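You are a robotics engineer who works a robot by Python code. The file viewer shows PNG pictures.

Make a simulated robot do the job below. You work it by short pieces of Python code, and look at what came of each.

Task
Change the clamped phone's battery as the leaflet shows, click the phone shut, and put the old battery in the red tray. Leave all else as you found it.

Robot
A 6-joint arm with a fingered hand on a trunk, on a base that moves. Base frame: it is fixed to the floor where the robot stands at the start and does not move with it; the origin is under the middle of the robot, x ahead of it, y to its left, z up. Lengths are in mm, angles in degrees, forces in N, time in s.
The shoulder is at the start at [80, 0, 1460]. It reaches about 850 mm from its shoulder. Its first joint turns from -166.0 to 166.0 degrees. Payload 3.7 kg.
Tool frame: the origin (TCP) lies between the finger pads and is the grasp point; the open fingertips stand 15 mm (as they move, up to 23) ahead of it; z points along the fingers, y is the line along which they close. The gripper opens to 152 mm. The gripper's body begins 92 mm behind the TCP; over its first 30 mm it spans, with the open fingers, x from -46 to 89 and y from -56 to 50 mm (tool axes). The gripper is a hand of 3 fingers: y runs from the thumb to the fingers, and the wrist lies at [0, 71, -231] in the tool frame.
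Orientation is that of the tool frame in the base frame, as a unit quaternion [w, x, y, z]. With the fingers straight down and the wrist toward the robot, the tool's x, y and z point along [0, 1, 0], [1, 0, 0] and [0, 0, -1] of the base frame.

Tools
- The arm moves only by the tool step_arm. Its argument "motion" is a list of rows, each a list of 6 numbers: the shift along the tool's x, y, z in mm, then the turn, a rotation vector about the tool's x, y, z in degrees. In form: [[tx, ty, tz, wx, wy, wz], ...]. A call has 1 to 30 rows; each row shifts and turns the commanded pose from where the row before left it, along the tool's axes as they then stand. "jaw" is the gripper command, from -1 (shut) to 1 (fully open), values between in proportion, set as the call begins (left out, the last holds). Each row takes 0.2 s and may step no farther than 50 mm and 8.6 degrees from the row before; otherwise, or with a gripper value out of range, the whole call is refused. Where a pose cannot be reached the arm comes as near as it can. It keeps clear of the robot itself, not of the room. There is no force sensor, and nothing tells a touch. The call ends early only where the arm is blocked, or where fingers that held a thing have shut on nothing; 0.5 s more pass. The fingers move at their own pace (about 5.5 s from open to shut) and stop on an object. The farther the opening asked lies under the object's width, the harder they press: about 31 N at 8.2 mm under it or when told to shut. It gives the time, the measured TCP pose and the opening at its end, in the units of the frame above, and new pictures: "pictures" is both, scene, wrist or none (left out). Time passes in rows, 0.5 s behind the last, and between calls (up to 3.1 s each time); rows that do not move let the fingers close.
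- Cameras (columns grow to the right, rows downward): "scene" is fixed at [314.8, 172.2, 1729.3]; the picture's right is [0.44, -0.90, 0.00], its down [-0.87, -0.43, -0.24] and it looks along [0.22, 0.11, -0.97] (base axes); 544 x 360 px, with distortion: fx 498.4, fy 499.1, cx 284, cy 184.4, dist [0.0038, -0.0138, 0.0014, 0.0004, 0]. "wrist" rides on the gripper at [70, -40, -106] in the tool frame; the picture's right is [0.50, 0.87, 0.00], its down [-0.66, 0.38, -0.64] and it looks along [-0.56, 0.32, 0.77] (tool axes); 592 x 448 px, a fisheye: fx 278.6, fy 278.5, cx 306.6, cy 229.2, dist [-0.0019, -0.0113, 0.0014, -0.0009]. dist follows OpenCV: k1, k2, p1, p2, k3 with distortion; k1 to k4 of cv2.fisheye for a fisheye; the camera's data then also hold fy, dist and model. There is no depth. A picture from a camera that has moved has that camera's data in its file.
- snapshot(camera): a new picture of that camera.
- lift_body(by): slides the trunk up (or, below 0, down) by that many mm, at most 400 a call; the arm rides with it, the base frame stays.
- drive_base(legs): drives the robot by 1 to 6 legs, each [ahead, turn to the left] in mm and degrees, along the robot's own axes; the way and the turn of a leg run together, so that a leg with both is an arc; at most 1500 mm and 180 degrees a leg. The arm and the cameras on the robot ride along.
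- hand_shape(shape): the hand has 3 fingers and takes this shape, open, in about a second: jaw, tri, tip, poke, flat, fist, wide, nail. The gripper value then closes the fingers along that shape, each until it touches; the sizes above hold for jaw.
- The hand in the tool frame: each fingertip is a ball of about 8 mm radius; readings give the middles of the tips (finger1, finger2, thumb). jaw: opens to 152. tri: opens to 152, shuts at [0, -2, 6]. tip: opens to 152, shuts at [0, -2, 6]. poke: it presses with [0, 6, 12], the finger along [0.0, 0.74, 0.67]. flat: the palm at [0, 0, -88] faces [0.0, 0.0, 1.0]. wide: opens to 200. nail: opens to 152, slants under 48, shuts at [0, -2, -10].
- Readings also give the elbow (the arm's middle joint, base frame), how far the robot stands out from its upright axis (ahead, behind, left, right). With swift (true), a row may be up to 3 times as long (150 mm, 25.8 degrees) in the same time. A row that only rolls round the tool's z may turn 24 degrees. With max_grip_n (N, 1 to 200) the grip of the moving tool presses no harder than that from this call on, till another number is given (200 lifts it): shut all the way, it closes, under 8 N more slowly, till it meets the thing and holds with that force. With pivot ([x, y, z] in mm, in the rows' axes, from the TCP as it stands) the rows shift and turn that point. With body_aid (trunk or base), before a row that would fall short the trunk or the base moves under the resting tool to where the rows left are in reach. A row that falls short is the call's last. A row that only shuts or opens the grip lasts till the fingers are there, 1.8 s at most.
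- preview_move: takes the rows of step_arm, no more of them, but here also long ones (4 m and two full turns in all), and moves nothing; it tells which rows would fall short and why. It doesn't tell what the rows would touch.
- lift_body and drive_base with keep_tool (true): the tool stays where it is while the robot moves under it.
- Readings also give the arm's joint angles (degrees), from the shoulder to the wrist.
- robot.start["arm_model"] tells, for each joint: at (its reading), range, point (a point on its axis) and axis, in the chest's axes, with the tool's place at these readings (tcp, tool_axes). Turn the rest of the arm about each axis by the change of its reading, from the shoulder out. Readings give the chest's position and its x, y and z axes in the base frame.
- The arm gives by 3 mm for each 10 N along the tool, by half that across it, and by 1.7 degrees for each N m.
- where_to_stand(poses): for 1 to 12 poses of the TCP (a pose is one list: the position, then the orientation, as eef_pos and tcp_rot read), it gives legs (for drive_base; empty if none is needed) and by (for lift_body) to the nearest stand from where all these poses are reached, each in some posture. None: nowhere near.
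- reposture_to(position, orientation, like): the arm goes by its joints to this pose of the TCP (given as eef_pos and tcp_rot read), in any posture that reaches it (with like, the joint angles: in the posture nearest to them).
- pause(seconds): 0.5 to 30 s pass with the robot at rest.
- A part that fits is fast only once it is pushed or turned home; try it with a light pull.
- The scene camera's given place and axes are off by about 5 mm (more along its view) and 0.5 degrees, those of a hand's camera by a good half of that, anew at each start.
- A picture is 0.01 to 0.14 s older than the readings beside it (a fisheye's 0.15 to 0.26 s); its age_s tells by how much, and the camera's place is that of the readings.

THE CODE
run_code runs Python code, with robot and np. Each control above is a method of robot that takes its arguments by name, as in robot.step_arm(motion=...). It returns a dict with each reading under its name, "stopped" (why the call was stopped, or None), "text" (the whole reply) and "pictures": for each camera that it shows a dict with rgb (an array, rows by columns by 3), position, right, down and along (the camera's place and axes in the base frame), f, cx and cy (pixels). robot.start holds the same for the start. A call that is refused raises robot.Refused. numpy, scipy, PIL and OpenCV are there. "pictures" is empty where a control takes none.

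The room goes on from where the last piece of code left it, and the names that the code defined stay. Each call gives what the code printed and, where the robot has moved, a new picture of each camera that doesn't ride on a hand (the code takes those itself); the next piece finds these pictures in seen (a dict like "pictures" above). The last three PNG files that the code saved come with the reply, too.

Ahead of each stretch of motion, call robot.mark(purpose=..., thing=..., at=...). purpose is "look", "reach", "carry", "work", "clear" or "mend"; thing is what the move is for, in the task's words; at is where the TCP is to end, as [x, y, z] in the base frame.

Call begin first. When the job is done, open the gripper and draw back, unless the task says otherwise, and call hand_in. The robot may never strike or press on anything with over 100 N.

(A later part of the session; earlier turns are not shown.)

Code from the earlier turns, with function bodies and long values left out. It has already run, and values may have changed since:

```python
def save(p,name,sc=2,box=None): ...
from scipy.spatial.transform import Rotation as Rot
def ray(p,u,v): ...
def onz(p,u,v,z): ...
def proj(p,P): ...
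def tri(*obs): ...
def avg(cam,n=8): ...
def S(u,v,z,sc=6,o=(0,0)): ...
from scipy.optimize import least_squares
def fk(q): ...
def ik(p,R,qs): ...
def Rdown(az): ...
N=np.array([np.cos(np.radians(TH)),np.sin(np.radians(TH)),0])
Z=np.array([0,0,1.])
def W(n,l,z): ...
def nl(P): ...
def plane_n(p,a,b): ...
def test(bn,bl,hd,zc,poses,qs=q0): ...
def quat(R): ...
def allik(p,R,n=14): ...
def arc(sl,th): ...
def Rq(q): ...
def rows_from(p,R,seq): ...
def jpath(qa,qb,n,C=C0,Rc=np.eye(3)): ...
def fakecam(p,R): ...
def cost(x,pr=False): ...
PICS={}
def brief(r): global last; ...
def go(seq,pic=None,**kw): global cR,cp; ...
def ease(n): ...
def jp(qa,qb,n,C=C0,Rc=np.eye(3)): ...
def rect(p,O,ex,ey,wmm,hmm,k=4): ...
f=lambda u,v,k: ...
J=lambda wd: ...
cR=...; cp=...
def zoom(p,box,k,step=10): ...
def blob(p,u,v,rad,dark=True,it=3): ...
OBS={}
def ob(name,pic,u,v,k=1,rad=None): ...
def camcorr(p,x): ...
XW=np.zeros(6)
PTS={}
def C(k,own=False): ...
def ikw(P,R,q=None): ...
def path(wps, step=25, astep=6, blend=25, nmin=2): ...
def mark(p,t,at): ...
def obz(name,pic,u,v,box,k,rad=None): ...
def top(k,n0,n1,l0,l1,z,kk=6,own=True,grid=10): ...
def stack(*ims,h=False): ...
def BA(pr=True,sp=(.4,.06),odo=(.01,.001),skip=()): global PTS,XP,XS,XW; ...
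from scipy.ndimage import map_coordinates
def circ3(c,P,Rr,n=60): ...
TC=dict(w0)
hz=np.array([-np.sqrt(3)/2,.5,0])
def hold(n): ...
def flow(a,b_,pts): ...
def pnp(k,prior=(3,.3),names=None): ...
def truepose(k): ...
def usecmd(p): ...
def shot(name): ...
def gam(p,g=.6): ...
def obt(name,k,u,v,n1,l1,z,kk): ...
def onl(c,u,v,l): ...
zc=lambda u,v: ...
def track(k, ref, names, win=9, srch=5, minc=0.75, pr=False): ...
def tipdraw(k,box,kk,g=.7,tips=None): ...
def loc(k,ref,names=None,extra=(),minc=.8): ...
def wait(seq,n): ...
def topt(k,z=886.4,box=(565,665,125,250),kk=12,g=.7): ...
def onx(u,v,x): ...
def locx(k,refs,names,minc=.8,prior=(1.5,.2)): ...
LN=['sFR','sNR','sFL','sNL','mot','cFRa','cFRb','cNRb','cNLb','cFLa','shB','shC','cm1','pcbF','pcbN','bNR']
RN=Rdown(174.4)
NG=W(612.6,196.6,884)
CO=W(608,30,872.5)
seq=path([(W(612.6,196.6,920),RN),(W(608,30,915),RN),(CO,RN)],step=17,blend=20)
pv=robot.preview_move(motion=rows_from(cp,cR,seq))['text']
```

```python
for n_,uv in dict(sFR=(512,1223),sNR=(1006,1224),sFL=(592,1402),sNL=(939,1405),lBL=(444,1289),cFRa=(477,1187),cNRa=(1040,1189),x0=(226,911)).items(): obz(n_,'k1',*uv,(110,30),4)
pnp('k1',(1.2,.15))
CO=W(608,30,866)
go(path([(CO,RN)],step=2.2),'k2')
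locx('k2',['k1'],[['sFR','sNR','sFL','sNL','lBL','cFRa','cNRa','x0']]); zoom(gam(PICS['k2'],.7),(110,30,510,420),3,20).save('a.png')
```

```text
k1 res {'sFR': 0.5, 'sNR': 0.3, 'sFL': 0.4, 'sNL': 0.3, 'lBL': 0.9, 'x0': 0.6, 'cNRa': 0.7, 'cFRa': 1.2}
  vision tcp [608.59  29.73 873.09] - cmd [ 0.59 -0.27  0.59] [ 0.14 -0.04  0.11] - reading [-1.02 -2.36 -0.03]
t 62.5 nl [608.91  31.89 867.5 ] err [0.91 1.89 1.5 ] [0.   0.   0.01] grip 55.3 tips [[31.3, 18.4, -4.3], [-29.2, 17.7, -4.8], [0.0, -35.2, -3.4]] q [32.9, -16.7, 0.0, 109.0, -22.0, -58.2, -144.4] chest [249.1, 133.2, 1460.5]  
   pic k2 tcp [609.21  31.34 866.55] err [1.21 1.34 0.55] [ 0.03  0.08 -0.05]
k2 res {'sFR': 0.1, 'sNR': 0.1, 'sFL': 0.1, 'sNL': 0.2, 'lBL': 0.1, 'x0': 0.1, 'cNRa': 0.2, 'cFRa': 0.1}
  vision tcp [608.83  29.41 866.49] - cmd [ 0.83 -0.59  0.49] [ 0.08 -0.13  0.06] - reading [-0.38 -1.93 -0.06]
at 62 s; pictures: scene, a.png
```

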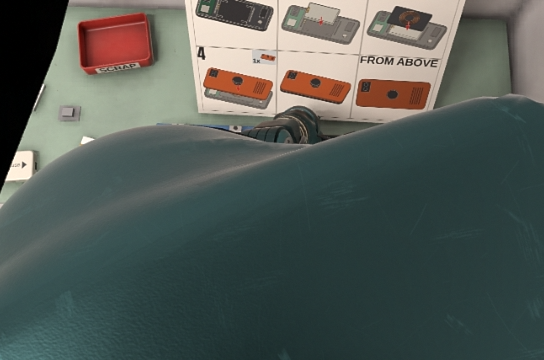

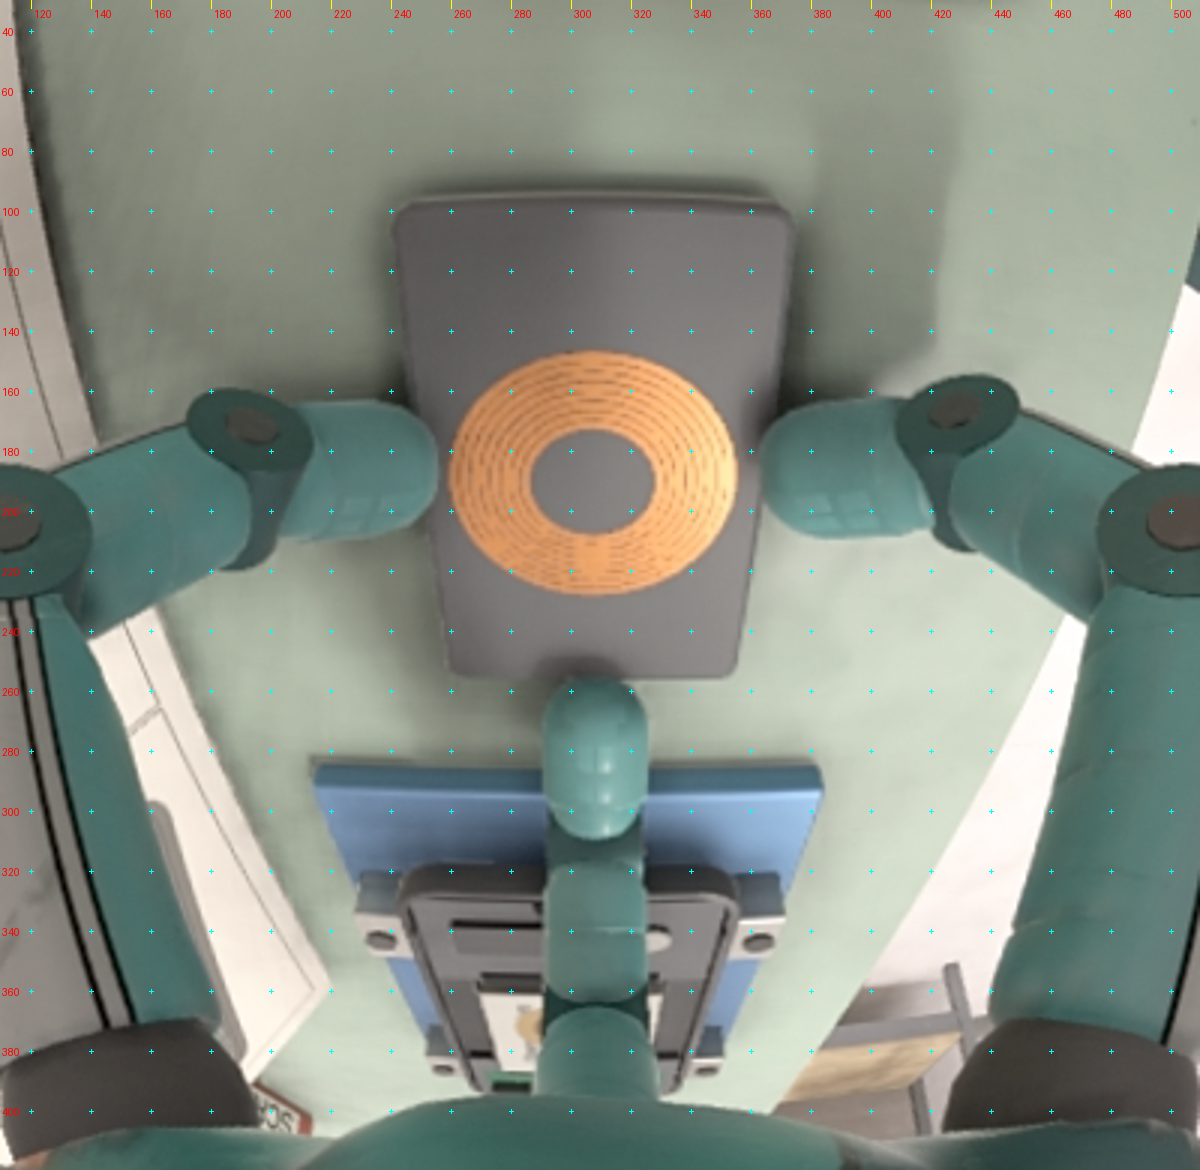

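```python
tc=camcorr(TC,XW)
def ring_edges(p,u0,v0):
    g=p['rgb'].astype(float); s_=(g[...,0]-g[...,2]); pts=[[],[]]
    for a in np.radians(np.arange(0,360,6)):
        rr=np.arange(0,62,.2); v=map_coordinates(s_,[v0+rr*np.sin(a),u0+rr*np.cos(a)],order=1)
        th=(np.percentile(v,85)+v[:20].mean())/2; on=np.where(v>th)[0]
        if len(on)<20: continue
        for j,i in enumerate((on[0],on[-1])): pts[j].append((u0+rr[i]*np.cos(a),v0+rr[i]*np.sin(a)))
    return [np.array(x) for x in pts]
def ringfit(c,p,u0,v0,z0,radii=None):
    E=ring_edges(p,u0,v0); D=[np.array([ray(c,*q)[1] for q in e]) for e in E]; o=c['position']
    def fun(x):
        if radii is None: ctr=np.r_[x[:2],z0]; nn=Z; rad=x[2:4]
        else: ctr=x[:3]; nn=np.r_[x[3:5],1]; rad=radii
        return np.concatenate([np.linalg.norm(o+d*(((ctr-o)@nn)/(d@nn))[:,None]-ctr,axis=1)-r_ for d,r_ in zip(D,rad)])
    c0=onz(c,u0,v0,z0); r=least_squares(fun,np.r_[c0[:2],9,21] if radii is None else np.r_[c0,0,0],loss='soft_l1',f_scale=.2); return r.x,np.median(np.abs(r.fun))
x,e=ringfit(C('n1',True),PICS['n1'],309,165,PTS['coil'][2]); RR=x[2:4]; COIL0=np.r_[x[:2],PTS['coil'][2]]; print(nl(COIL0),RR,e)
for k in ('n5','n6','k2'):
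    x,e=ringfit(tc,PICS[k],307,190,0,RR); print(k,x[:3],np.degrees(x[3:]),e)
INH=x[:3]
t,R=truepose('p3'); kn=R.T@(PTS['knob']-t); print('knob in tool',kn)
RK=Rdown(150); KN=W(590.2,-136.3,883.6)
CO=KN+3.3*Z-RK@INH; print(nl(CO))
mark('carry','coil plate',CO)
seq=path([(W(608,25,906),RN),(CO+22*Z,RK),(CO+8*Z,RK)],step=17,blend=18)
pv=robot.preview_move(motion=rows_from(cp,cR,seq))['text']; print(pv)
if 'every row' in pv:
    go(seq,'k3'); zoom(gam(PICS['k3'],.7),(60,0,540,420),3,20).save('a.png')
```

```text
[613.95 186.23 888.14] [ 9.24 21.28] 0.04129076171780355
n5 [ 9.88 -6.07 -0.17] [0.25 0.02] 0.04445332005907776
n6 [10.63 -6.64  0.16] [1.14 0.27] 0.05121961843859335
k2 [10.56 -6.57  0.53] [0.55 0.25] 0.045246147472738585
knob in tool [ 0.74 -1.06 -1.13]
[ 594.88 -124.78  887.43]
every row is in reach
fingertips at the last pose, as now bent (base frame): [[563.0, 111.0, 901.0], [594.0, 163.0, 902.0], [625.0, 111.0, 900.0]]
t 65.6 nl [ 596.68 -123.68  895.1 ] err [ 1.8   1.09 -0.33] [0. 0. 0.] grip 55.0 tips [[31.5, 17.7, -5.3], [-28.3, 17.5, -6.1], [0.0, -35.2, -3.4]] q [65.8, -9.1, 0.0, 108.9, -15.1, -62.6, -156.4] chest [249.4, 133.2, 1460.5]  
   pic k3 tcp [ 596.44 -121.76  894.95] err [ 1.56  3.02 -0.48] [0.08 0.1  0.05]
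at 66 s; pictures: scene, a.png
```

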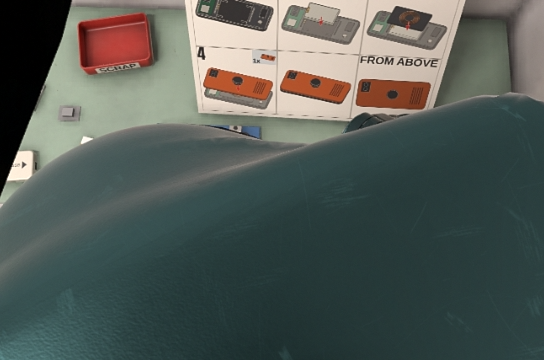

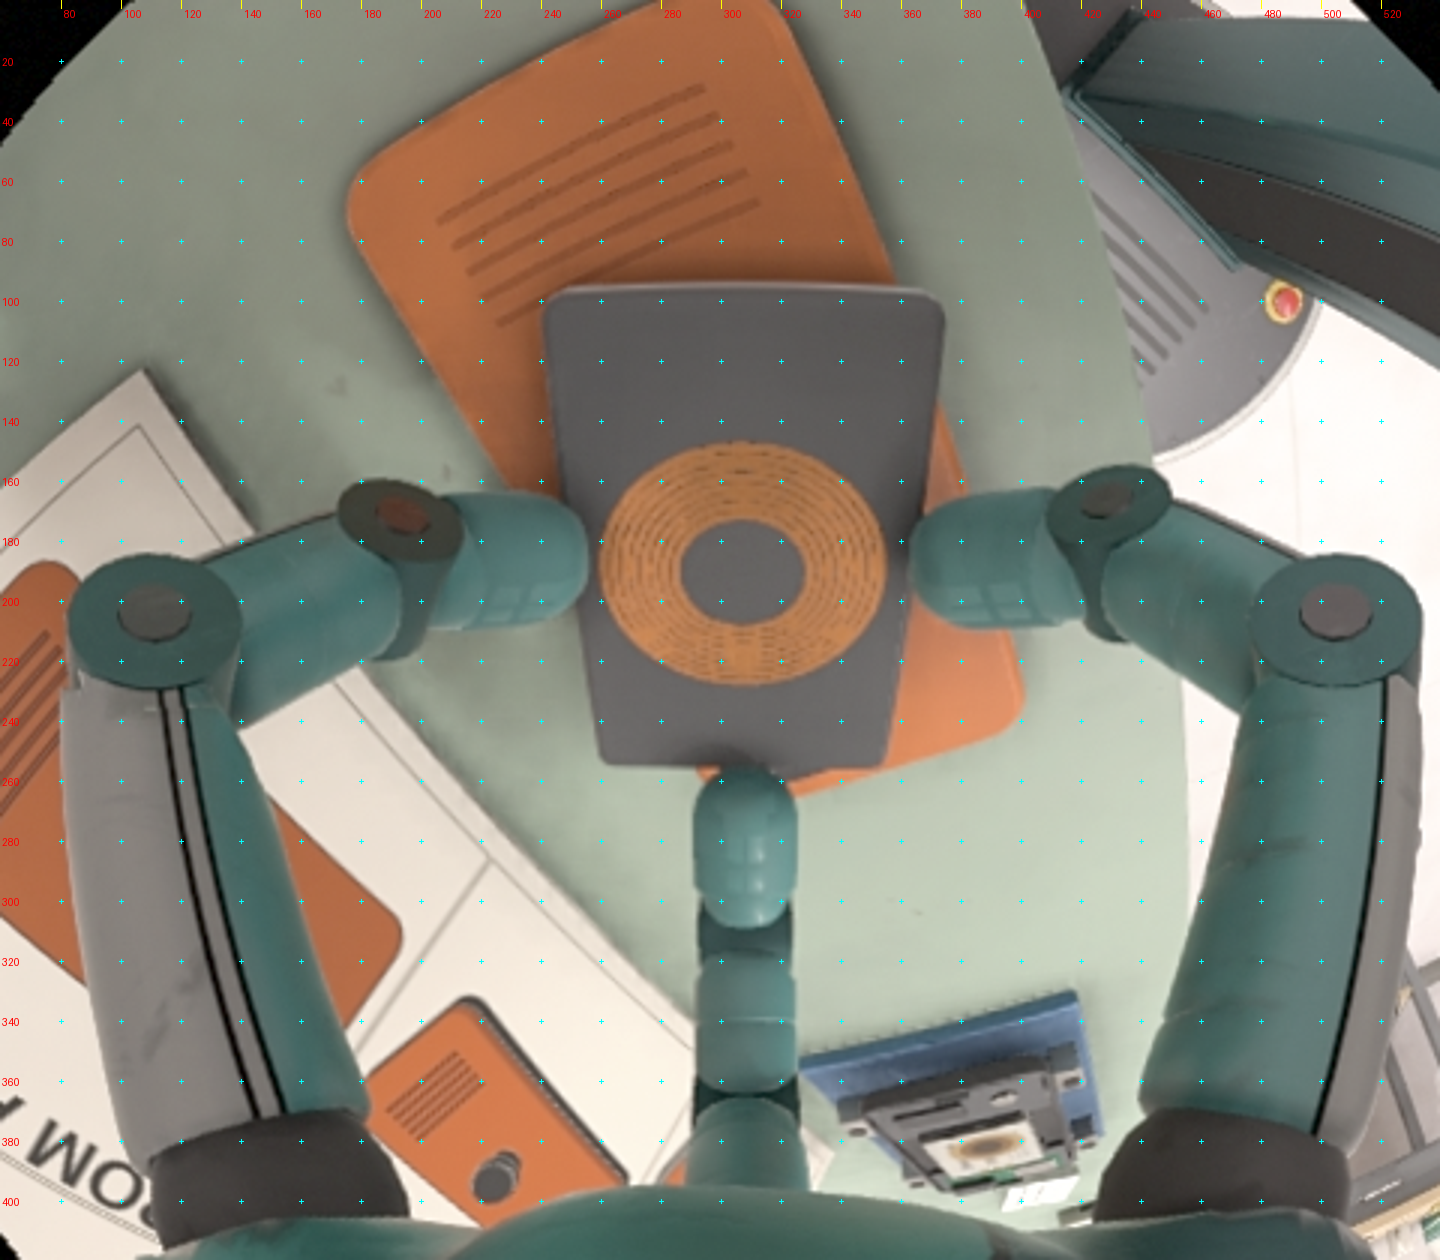

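```python
COV={n:PTS[n]-PTS['knob'] for n in ('g1N','g1F','g5N','g5F','camA','camB','lens2','knob')}
def covfit(c,obs,g0,tilt=False):
    ns=list(obs); P=np.array([COV[n] for n in ns]); uv=np.array([obs[n] for n in ns])
    fun=lambda x:np.r_[(proj(c,Rot.from_rotvec(np.radians(x[3:])).apply(P)+x[:3])-uv).ravel(),x[3:5]*(.3 if tilt else 100)]
    r=least_squares(fun,np.r_[g0,0,0,0]); print('knob',nl(r.x[:3]),'rot',nl(r.x[3:]),'res',np.abs(r.fun).max().round(2)); return r.x
def px(d,box,k): return {n:np.array(f(*uv,k))+box for n,uv in d.items()}
x=covfit(C('k3'),px(dict(g1N=(704,87),g1F=(437,222),g5N=(760,201),g5F=(496,325)),(60,0),3),KN)
CO2=x[:3]+2.5*Z-RK@INH; print(nl(CO2),nl(CO))
if np.linalg.norm(CO2-CO)<5:
    CO=CO2; go(path([(CO,RK)],step=2.5),'k4')
    xx,e=ringfit(tc,PICS['k4'],307,190,0,RR); print(xx[:3],np.degrees(xx[3:]))
    go(hold(1),'k5',jaw=J(67))
    xx,e=ringfit(tc,PICS['k5'],307,190,0,RR); print(xx[:3],np.degrees(xx[3:]))
    zoom(gam(PICS['k5'],.7),(60,0,540,420),3,20).save('a.png')
```

```text
knob [ 590.38 -138.22  882.96] rot [ 0.   -0.   -0.66] res 0.2
[ 595.06 -126.69  885.99] [ 594.88 -124.78  887.43]
t 66.9 nl [ 596.44 -126.43  886.7 ] err [1.38 0.27 0.71] [0. 0. 0.] grip 55.0 tips [[31.5, 17.7, -5.3], [-28.3, 17.5, -6.1], [0.0, -35.2, -3.4]] q [66.3, -9.0, 0.0, 106.7, -15.1, -60.6, -156.3] chest [249.4, 133.3, 1460.5]  
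   pic k4 tcp [ 594.87 -126.38  886.78] err [-0.18  0.31  0.79] [0.08 0.05 0.07]
[10.69 -6.69  0.04] [0.95 0.67]
t 68.4 nl [ 596.62 -126.28  886.7 ] err [1.56 0.41 0.71] [-0.01  0.11  0.  ] grip 67.8 tips [[35.7, 20.7, 3.0], [-36.4, 21.0, 3.3], [-0.4, -42.6, 3.1]] q [66.2, -9.0, 0.0, 106.7, -15.2, -60.6, -156.3] chest [249.4, 133.2, 1460.4]  
   pic k5 tcp [ 595.04 -126.14  886.77] err [-0.02  0.55  0.78] [0.09 0.07 0.08]
[10.88 -6.3  -0.33] [ 0.93 -0.02]
at 68 s; pictures: scene, a.png
```

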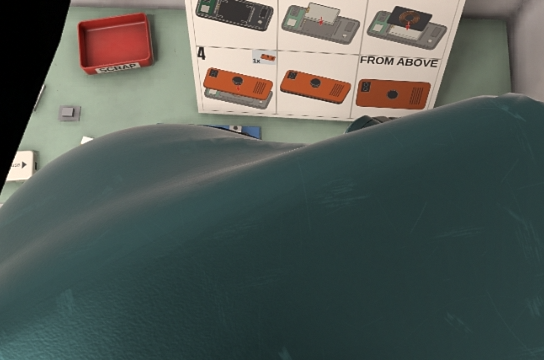

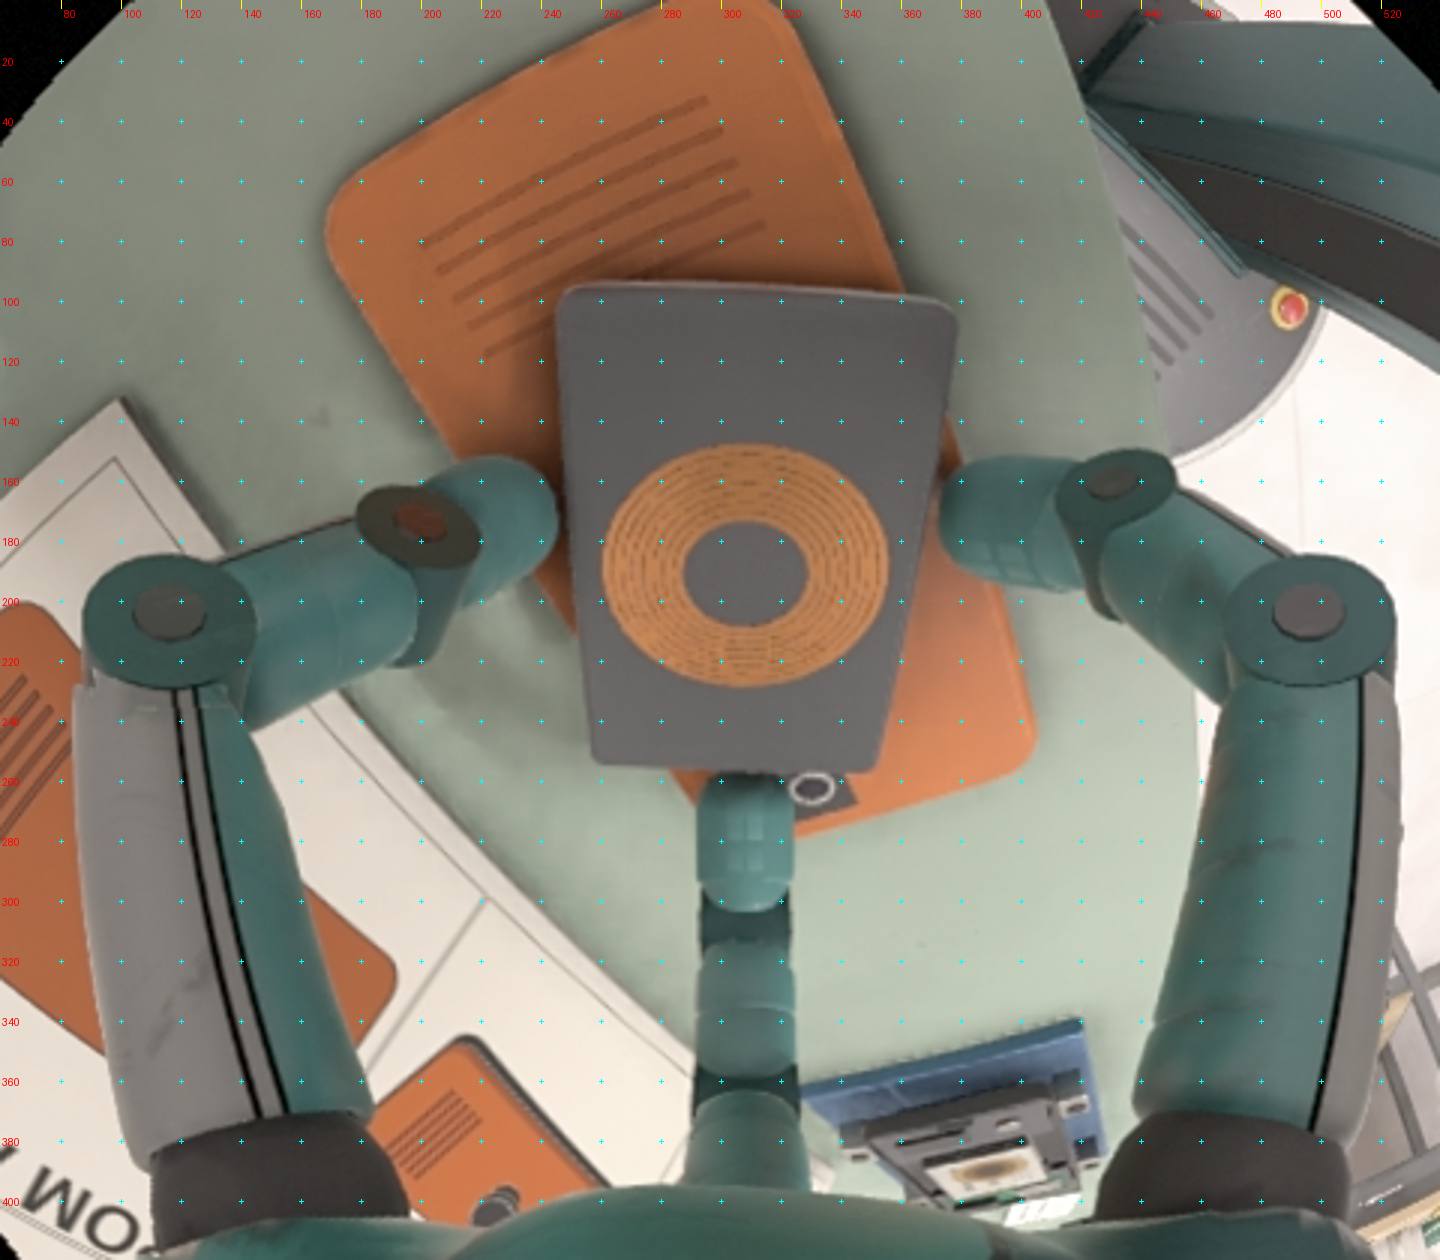

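```python
mark('clear','coil plate',CO+35*Z)
go(hold(2)+[(CO+4*Z,RK),(CO+12*Z,RK),(CO+24*Z,RK)]+(lambda: [])(),jaw=J(78)) if False else None
seq=hold(1)+path([(CO+42*Z,RK),(W(612.6,190,925),RN),(W(612.6,190,908),RN)],step=20,blend=17)
pv=robot.preview_move(motion=rows_from(cp,cR,seq))['text']; print(pv)
if 'every row' in pv:
    mark('reach','old battery',W(612.6,190,890))
    go(seq,'b1',jaw=J(78)); locx('b1',['n1'],[LN])
    zoom(gam(PICS['b1'],.7),(150,20,470,340),5,20).save('a.png'); topt('b1',z=884.5,box=(565,665,120,255),kk=12).save('b.png')
```

```text
every row is in reach
fingertips at the last pose, as now bent (base frame): [[458.0, 390.0, 906.0], [465.0, 462.0, 906.0], [524.0, 420.0, 906.0]]
t 73.3 nl [614.39 190.47 910.1 ] err [1.79 0.47 2.1 ] [ 0.14 -0.07 -0.15] grip 78.4 tips [[41.4, 24.0, 5.6], [-41.1, 23.9, 4.9], [-0.6, -47.7, 5.6]] q [-5.5, -6.8, 0.0, 109.4, -36.8, -86.2, -114.6] chest [249.4, 133.1, 1460.5]  
   pic b1 tcp [612.23 190.68 908.51] err [-0.37  0.68  0.51] [ 0.08 -0.08 -0.2 ]
b1 res {'sFR': 0.1, 'sFL': 0.2, 'sNL': 0.2, 'cNRb': 0.6, 'cFRa': 0.1, 'cFRb': 0.2, 'cNLb': 0.1, 'cFLa': 0.5, 'bNR': 0.1, 'mot': 0.2, 'cm1': 0.2, 'shB': 0.1, 'shC': 0.1, 'pcbF': 0.2, 'pcbN': 0.0}
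  vision tcp [612.9  191.35 909.94] - cmd [0.3  1.35 1.94] [ 0.2  -0.09 -0.21] - reading [0.66 0.67 1.43]
tip [571.5  167.38 904.19]
tip [612.6  238.91 905.21]
tip [654.59 168.17 904.32]
at 73 s; pictures: scene, a.png, b.png
```

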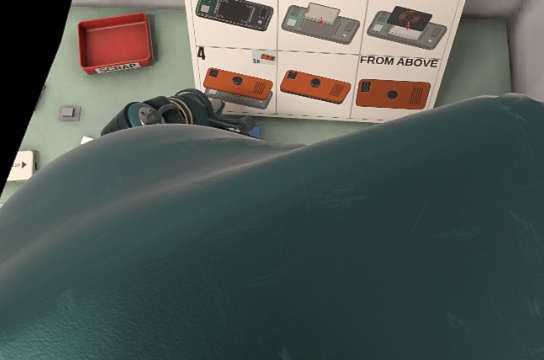

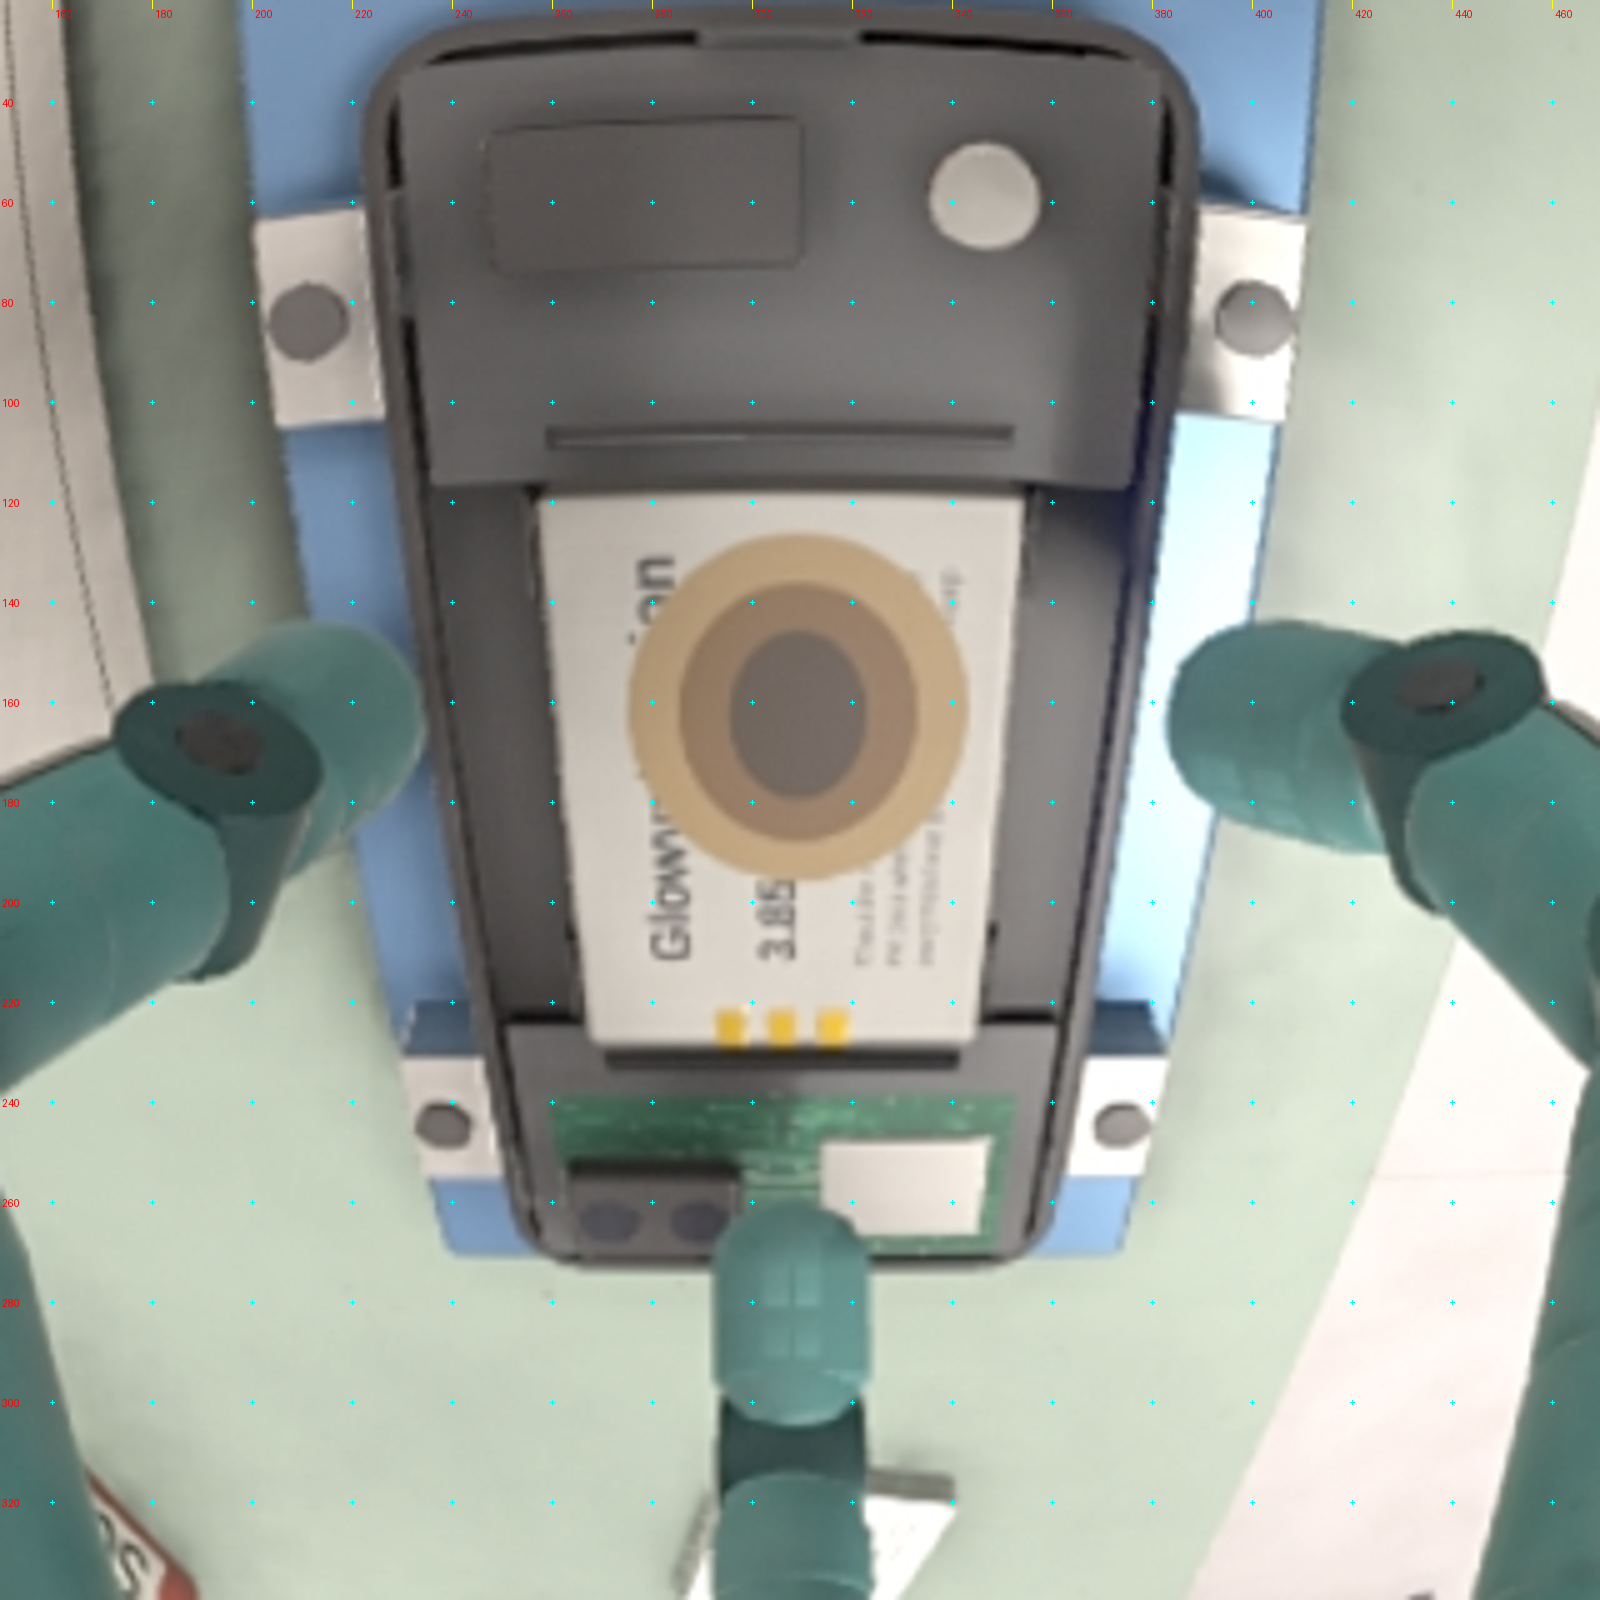

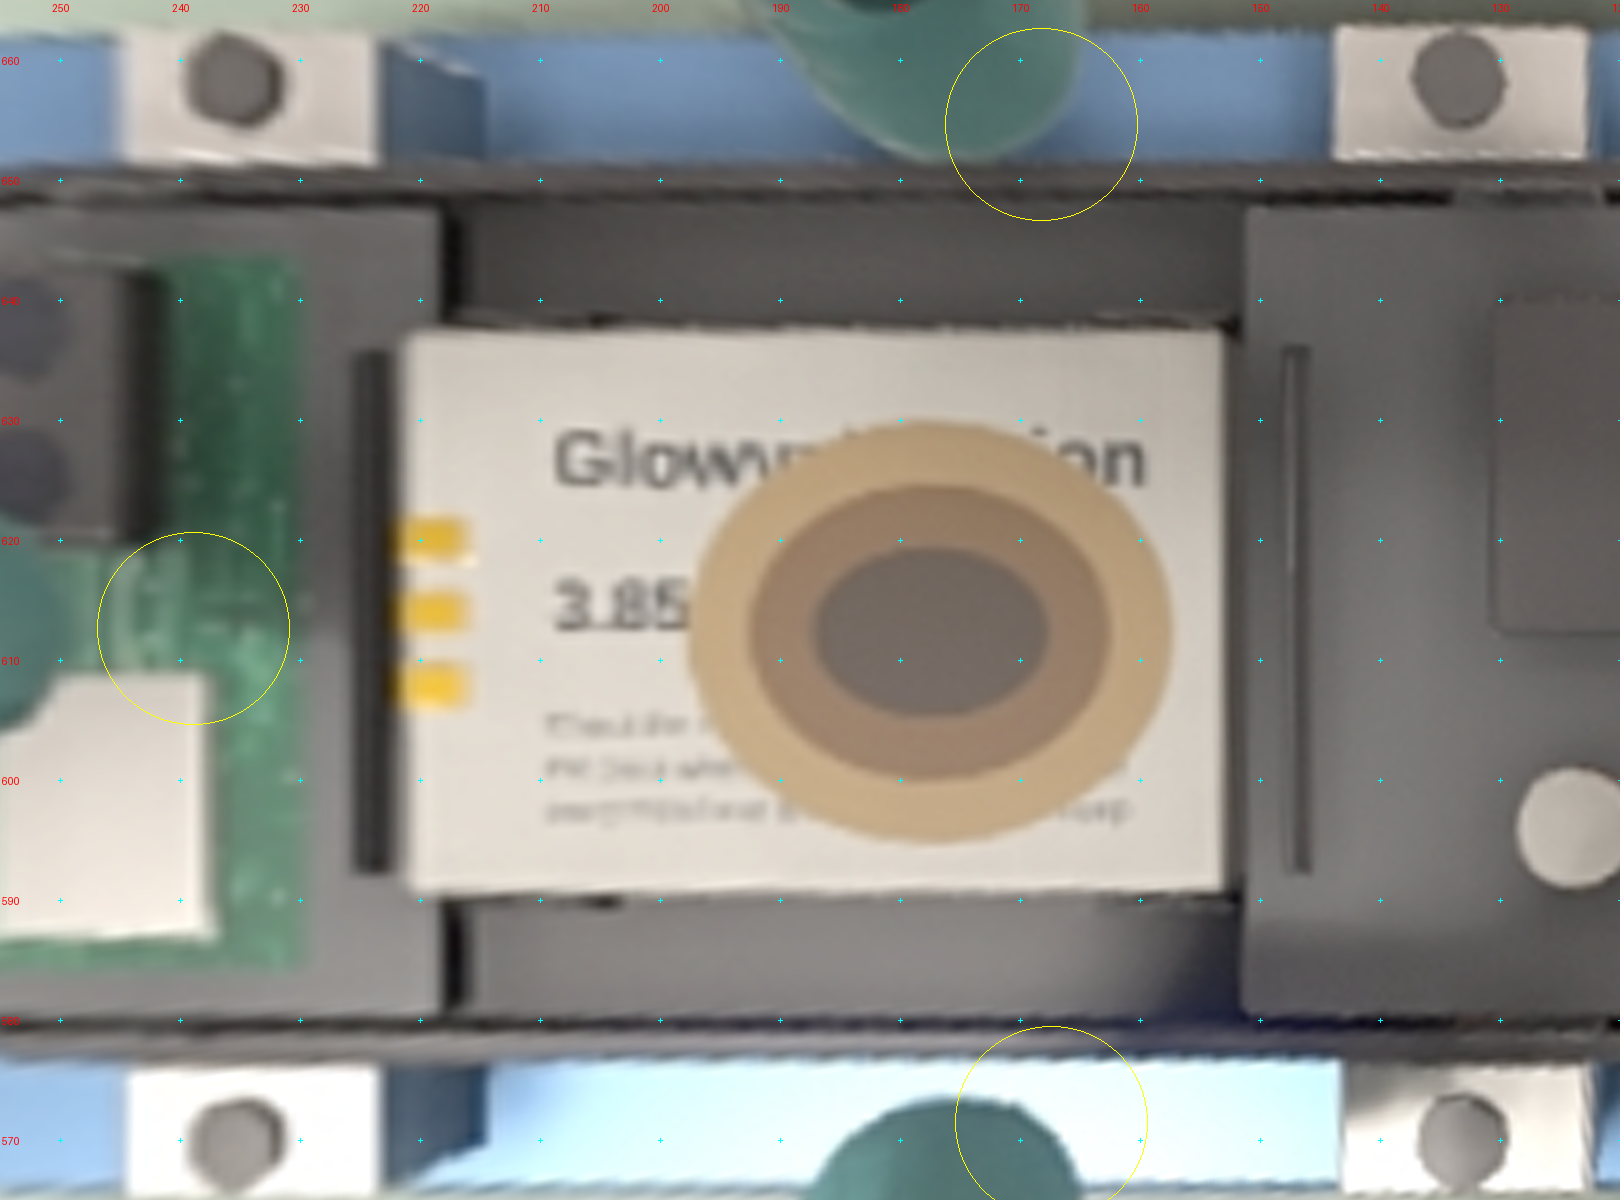

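```python
def tilt(R,deg):
    ax=np.cross(R@hz,Z); return Rot.from_rotvec(ax/np.linalg.norm(ax)*np.radians(deg)).as_matrix()@R
PP=-hz*17.75+Z*(-4.3)
RB=tilt(Rdown(174.4),8); print(nl(RB@hz))
BG=W(613.3,186.6,895)-RB@PP; print(nl(BG))
mark('reach','old battery',BG-7*Z)
seq=wait(path([(BG,RB)],step=3.5),1)
pv=robot.preview_move(motion=rows_from(cp,cR,seq))['text']; print(pv)
if 'every row' in pv:
    go(seq,'b2',jaw=J(55.5)); locx('b2',['b1'],[LN]); tipdraw('b2',(150,60,470,310),5).save('a.png'); _=topt('b2')
    t,R=truepose('b2'); print('pinch',nl(t+R@PP))
```

```text
[-0.01  0.99  0.14]
[613.17 204.78 893.21]
every row is in reach
fingertips at the last pose, as now bent (base frame): [[449.0, 400.0, 885.0], [457.0, 481.0, 895.0], [525.0, 434.0, 885.0]]
t 75.1 nl [613.82 206.16 893.4 ] err [0.65 1.38 0.19] [-0.45  0.14 -0.16] grip 54.9 tips [[29.3, 17.2, -5.2], [-28.0, 16.3, -4.9], [0.5, -34.7, -5.0]] q [-2.3, -8.2, 0.0, 108.2, -30.3, -79.4, -112.4] chest [249.3, 133.3, 1460.4]  
   pic b2 tcp [613.57 205.96 893.75] err [0.4  1.18 0.54] [-0.3   0.2  -0.09]
b2 res {'sFR': 0.1, 'sNR': 0.6, 'sFL': 0.1, 'sNL': 0.1, 'cFRa': 0.2, 'cFRb': 0.1, 'cFLa': 0.7, 'bNR': 0.2, 'mot': 0.5, 'shB': 0.3, 'shC': 0.3, 'pcbF': 0.2, 'pcbN': 0.1}
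  vision tcp [613.63 205.3  892.66] - cmd [ 0.46  0.52 -0.55] [-0.15  0.15 -0.18] - reading [ 0.06 -0.66 -1.09]
tip [584.16 187.85 895.6 ]
tip [613.42 236.72 901.95]
tip [643.51 187.11 895.11]
pinch [613.71 187.13 894.5 ]
at 75 s; pictures: scene, a.png
```

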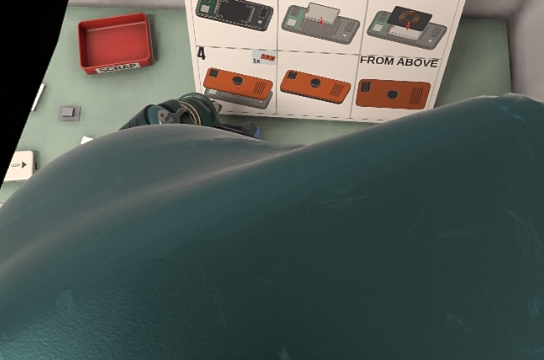

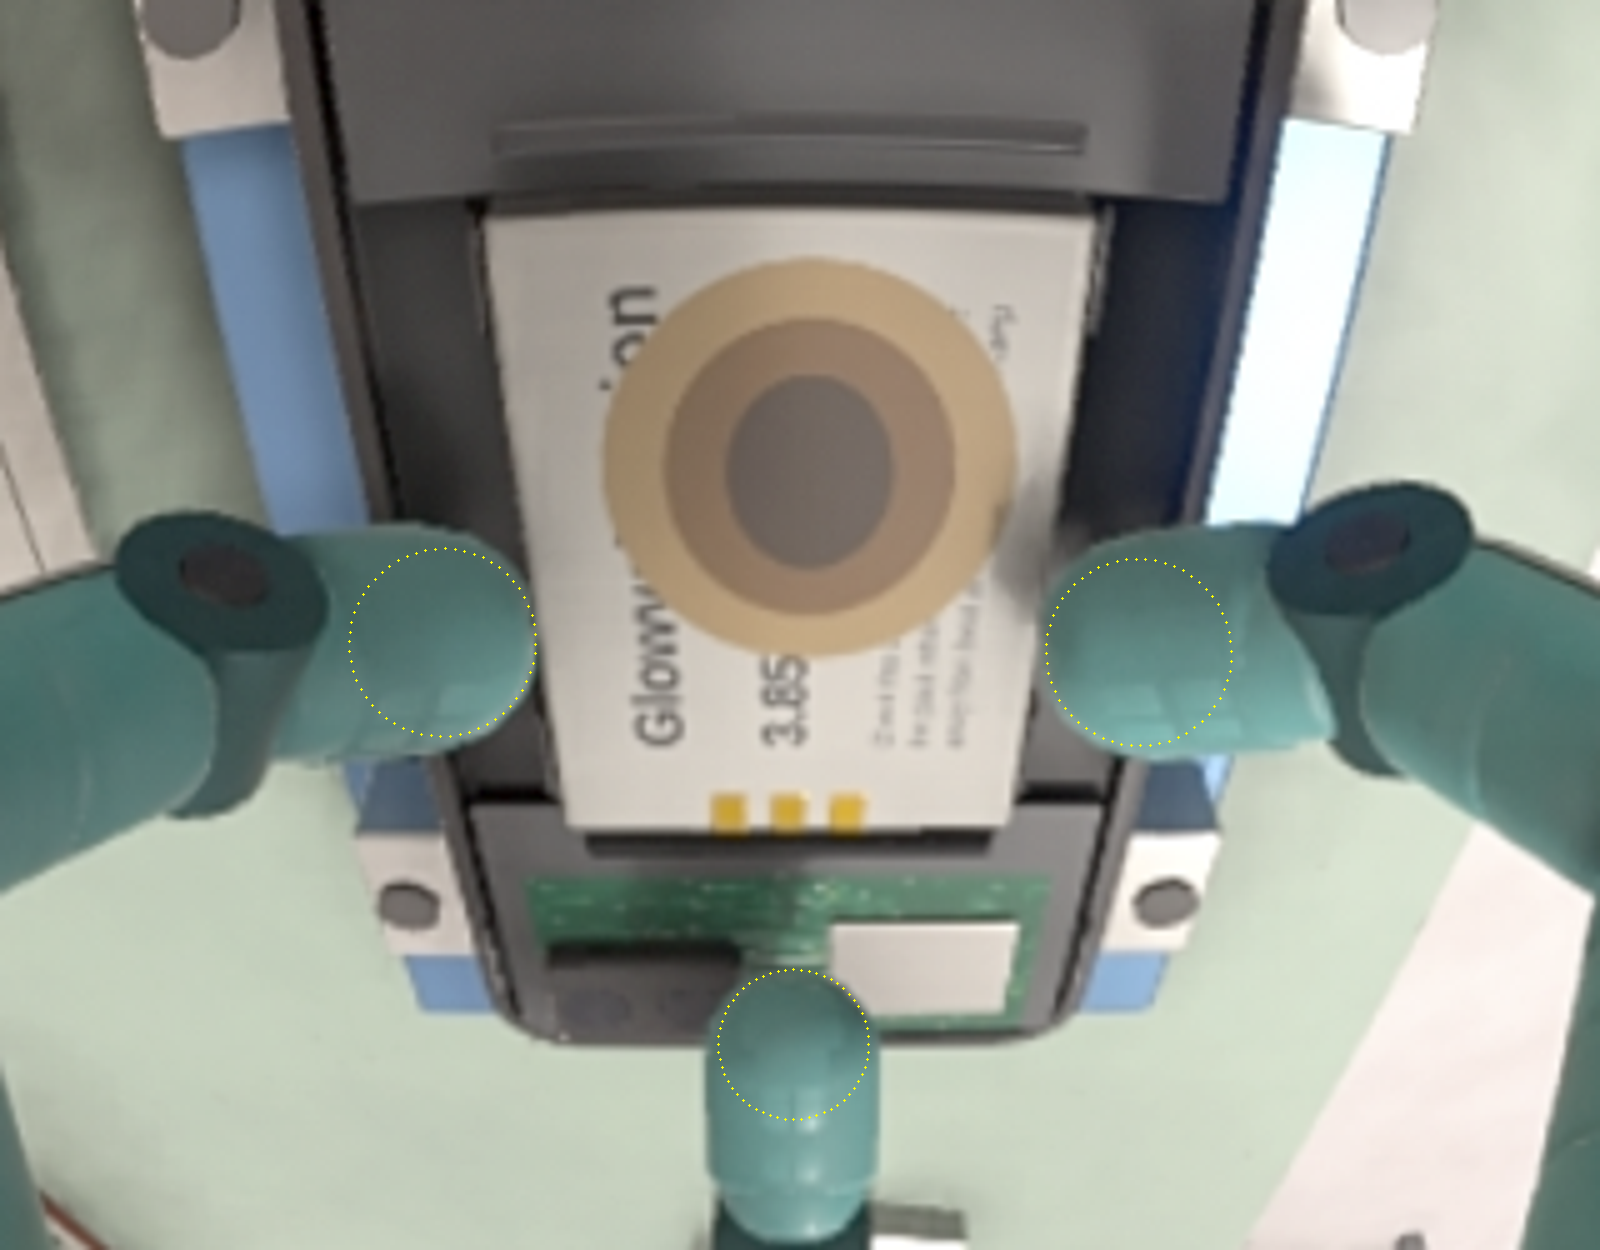

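```python
for n_,a,b_ in [('oFR',(538,498),(484,223)),('oNR',(1026,499),(1095,215)),('oFL',(588,1045),(566,830)),('oNL',(977,1044),(1008,828)),('oC',(798,716),(808,472)),('oK',(782,1028),(788,812))]:
    obz(n_,'b1',*a,(150,20),5); obz(n_,'b2',*b_,(150,60),5)
obz('oFR','k1',642,1297,(110,30),4); obz('oFL','k1',670,1401,(110,30),4)
for n_ in ('oFR','oFL','oNR','oNL','oK'): X,e=tri(*[(C(k,True),*uv) for k,uv in OBS[n_].items()]); print(n_,nl(X),e)
BG=BG-7.5*Z+.3*N
go(path([(BG,RB)],step=2.5),'b3'); locx('b3',['b2'],[LN]); tipdraw('b3',(150,60,470,310),5).save('a.png'); _=topt('b3')
```

```text
oFR [636.69 152.34 887.39] [0.21, 0.19, 0.22]
oFL [637.19 220.53 885.77] [0.22, 0.23, 0.46]
oNR [589.98 154.03 881.63] [0.0, 0.0]
oNL [590.44 220.5  885.61] [0.16, 0.16]
oK [613.93 217.7  885.98] [0.02, 0.02]
t 76.3 nl [613.47 206.1  886.7 ] err [-0.01  1.32  0.99] [-0.45  0.14 -0.16] grip 54.6 tips [[31.1, 17.9, -5.0], [-29.7, 17.5, -5.1], [0.2, -36.5, -4.2]] q [-2.4, -8.2, 0.0, 106.6, -30.5, -78.1, -111.5] chest [249.2, 133.2, 1460.4]  
   pic b3 tcp [614.99 204.85 887.43] err [1.51 0.07 1.71] [-0.38  0.07 -0.21]
b3 res {'sFR': 0.1, 'sFL': 0.1, 'sNL': 0.2, 'cNRb': 0.5, 'cFRa': 0.0, 'cFRb': 0.1, 'cNLb': 0.5, 'cFLa': 0.4, 'bNR': 0.2, 'mot': 0.1, 'shB': 0.5, 'shC': 0.1, 'pcbF': 0.1}
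  vision tcp [614.14 206.1  885.75] - cmd [0.66 1.33 0.04] [-0.18  0.16 -0.2 ] - reading [-0.85  1.26 -1.68]
tip [583.16 187.5  888.34]
tip [613.74 239.56 895.5 ]
tip [645.72 187.39 887.32]
at 76 s; pictures: scene, a.png
```

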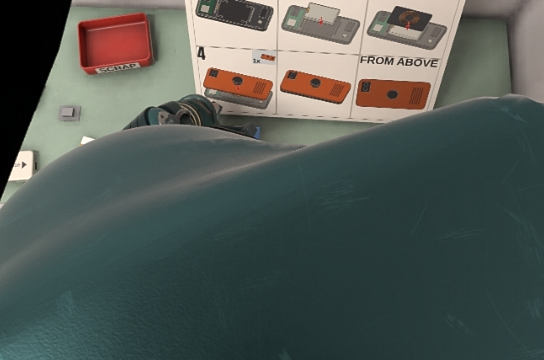

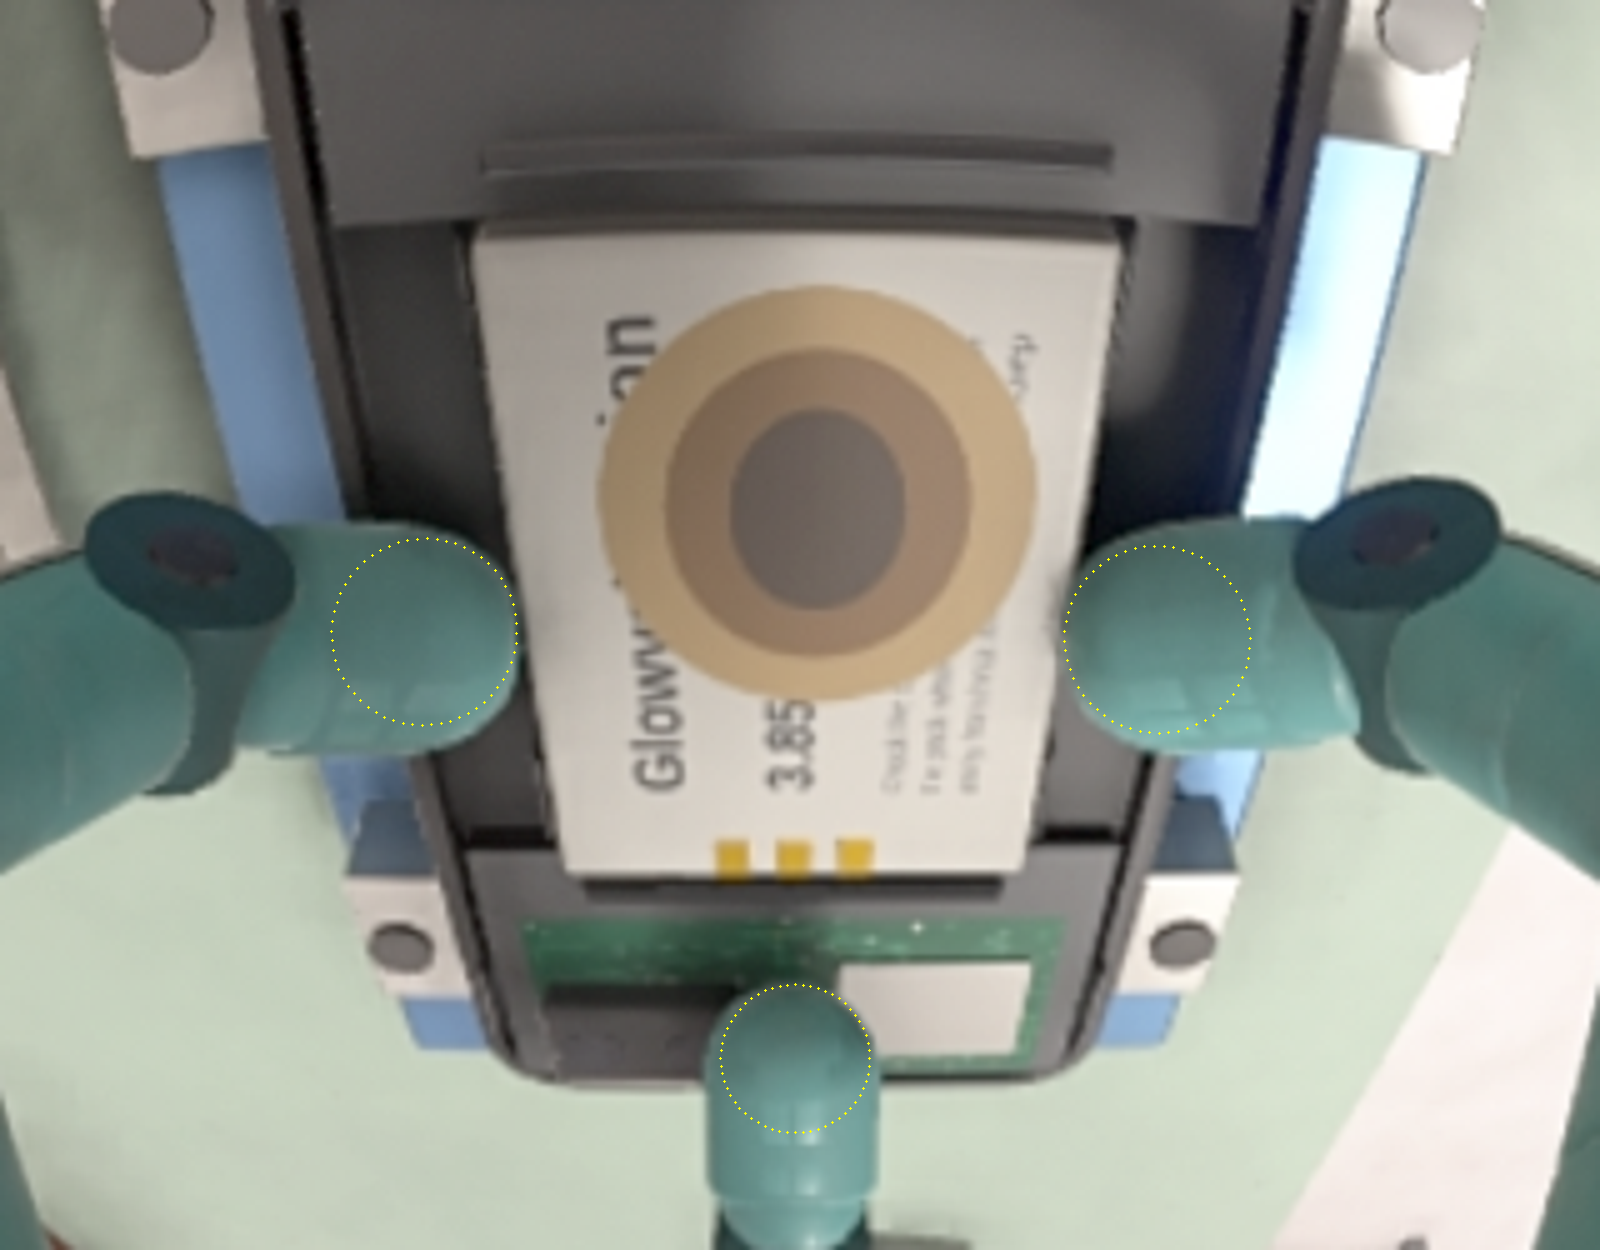

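```python
BG=BG-1*Z
go(wait([(BG,RB)],4),'b4',jaw=-1,max_grip_n=9); locx('b4',['b3'],[LN]); a=tipdraw('b4',(150,60,470,310),3); _=topt('b4')
mark('work','old battery',BG+12*Z)
go([(BG+z*Z,RB) for z in (1.5,3,4.5,6.5,9,12)],'b5'); locx('b5',['b2'],[LN]); stack(a,tipdraw('b5',(150,60,470,310),3),h=True).save('a.png')
```

```text
t 77.7 nl [613.9  206.34 885.8 ] err [0.43 1.57 1.09] [-0.46  0.14 -0.07] grip 41.8 tips [[29.6, 17.3, -7.9], [-16.1, 8.9, -10.4], [0.4, -34.9, -5.9]] q [-2.4, -8.2, 0.0, 106.3, -30.6, -77.8, -111.3] chest [249.3, 133.2, 1460.5]  
   pic b4 tcp [614.23 205.7  884.7 ] err [ 0.76  0.92 -0.01] [-0.39  0.17 -0.15]
b4 res {'sFR': 0.1, 'sNR': 0.1, 'sFL': 0.1, 'sNL': 0.2, 'cFRa': 0.1, 'cFRb': 0.1, 'cNLb': 0.1, 'cFLa': 0.0, 'bNR': 0.2, 'mot': 0.1, 'cm1': 0.7, 'shB': 0.1, 'shC': 0.2, 'pcbN': 0.1}
  vision tcp [613.99 205.86 884.31] - cmd [ 0.51  1.08 -0.4 ] [-0.18  0.11 -0.17] - reading [-0.25  0.16 -0.39]
tip [584.28 187.84 889.88]
tip [614.29 222.67 897.12]
tip [644.09 187.54 887.68]
t 79.4 nl [613.08 204.74 897.5 ] err [-0.39 -0.04  0.79] [-0.45  0.13  0.  ] grip 28.8 tips [[17.2, 9.8, -9.9], [-4.1, 2.4, -10.2], [-0.3, -32.3, -9.3]] q [-2.4, -8.3, 0.0, 108.9, -30.3, -80.0, -112.7] chest [249.5, 133.3, 1460.4]  
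   pic b5 tcp [612.62 206.76 896.36] err [-0.86  1.98 -0.35] [-0.36  0.21 -0.14]
b5 res {'sFR': 0.1, 'sNR': 0.1, 'sFL': 0.2, 'sNL': 0.1, 'cNRb': 0.2, 'cFRa': 0.2, 'cFRb': 0.1, 'cNLb': 0.2, 'cFLa': 0.4, 'bNR': 0.2, 'mot': 0.1, 'shB': 0.5, 'shC': 0.1, 'pcbF': 0.1}
  vision tcp [613.46 205.48 895.82] - cmd [-0.01  0.7  -0.89] [-0.1   0.13 -0.17] - reading [ 0.84 -1.28 -0.54]
at 80 s; pictures: scene, a.png
```

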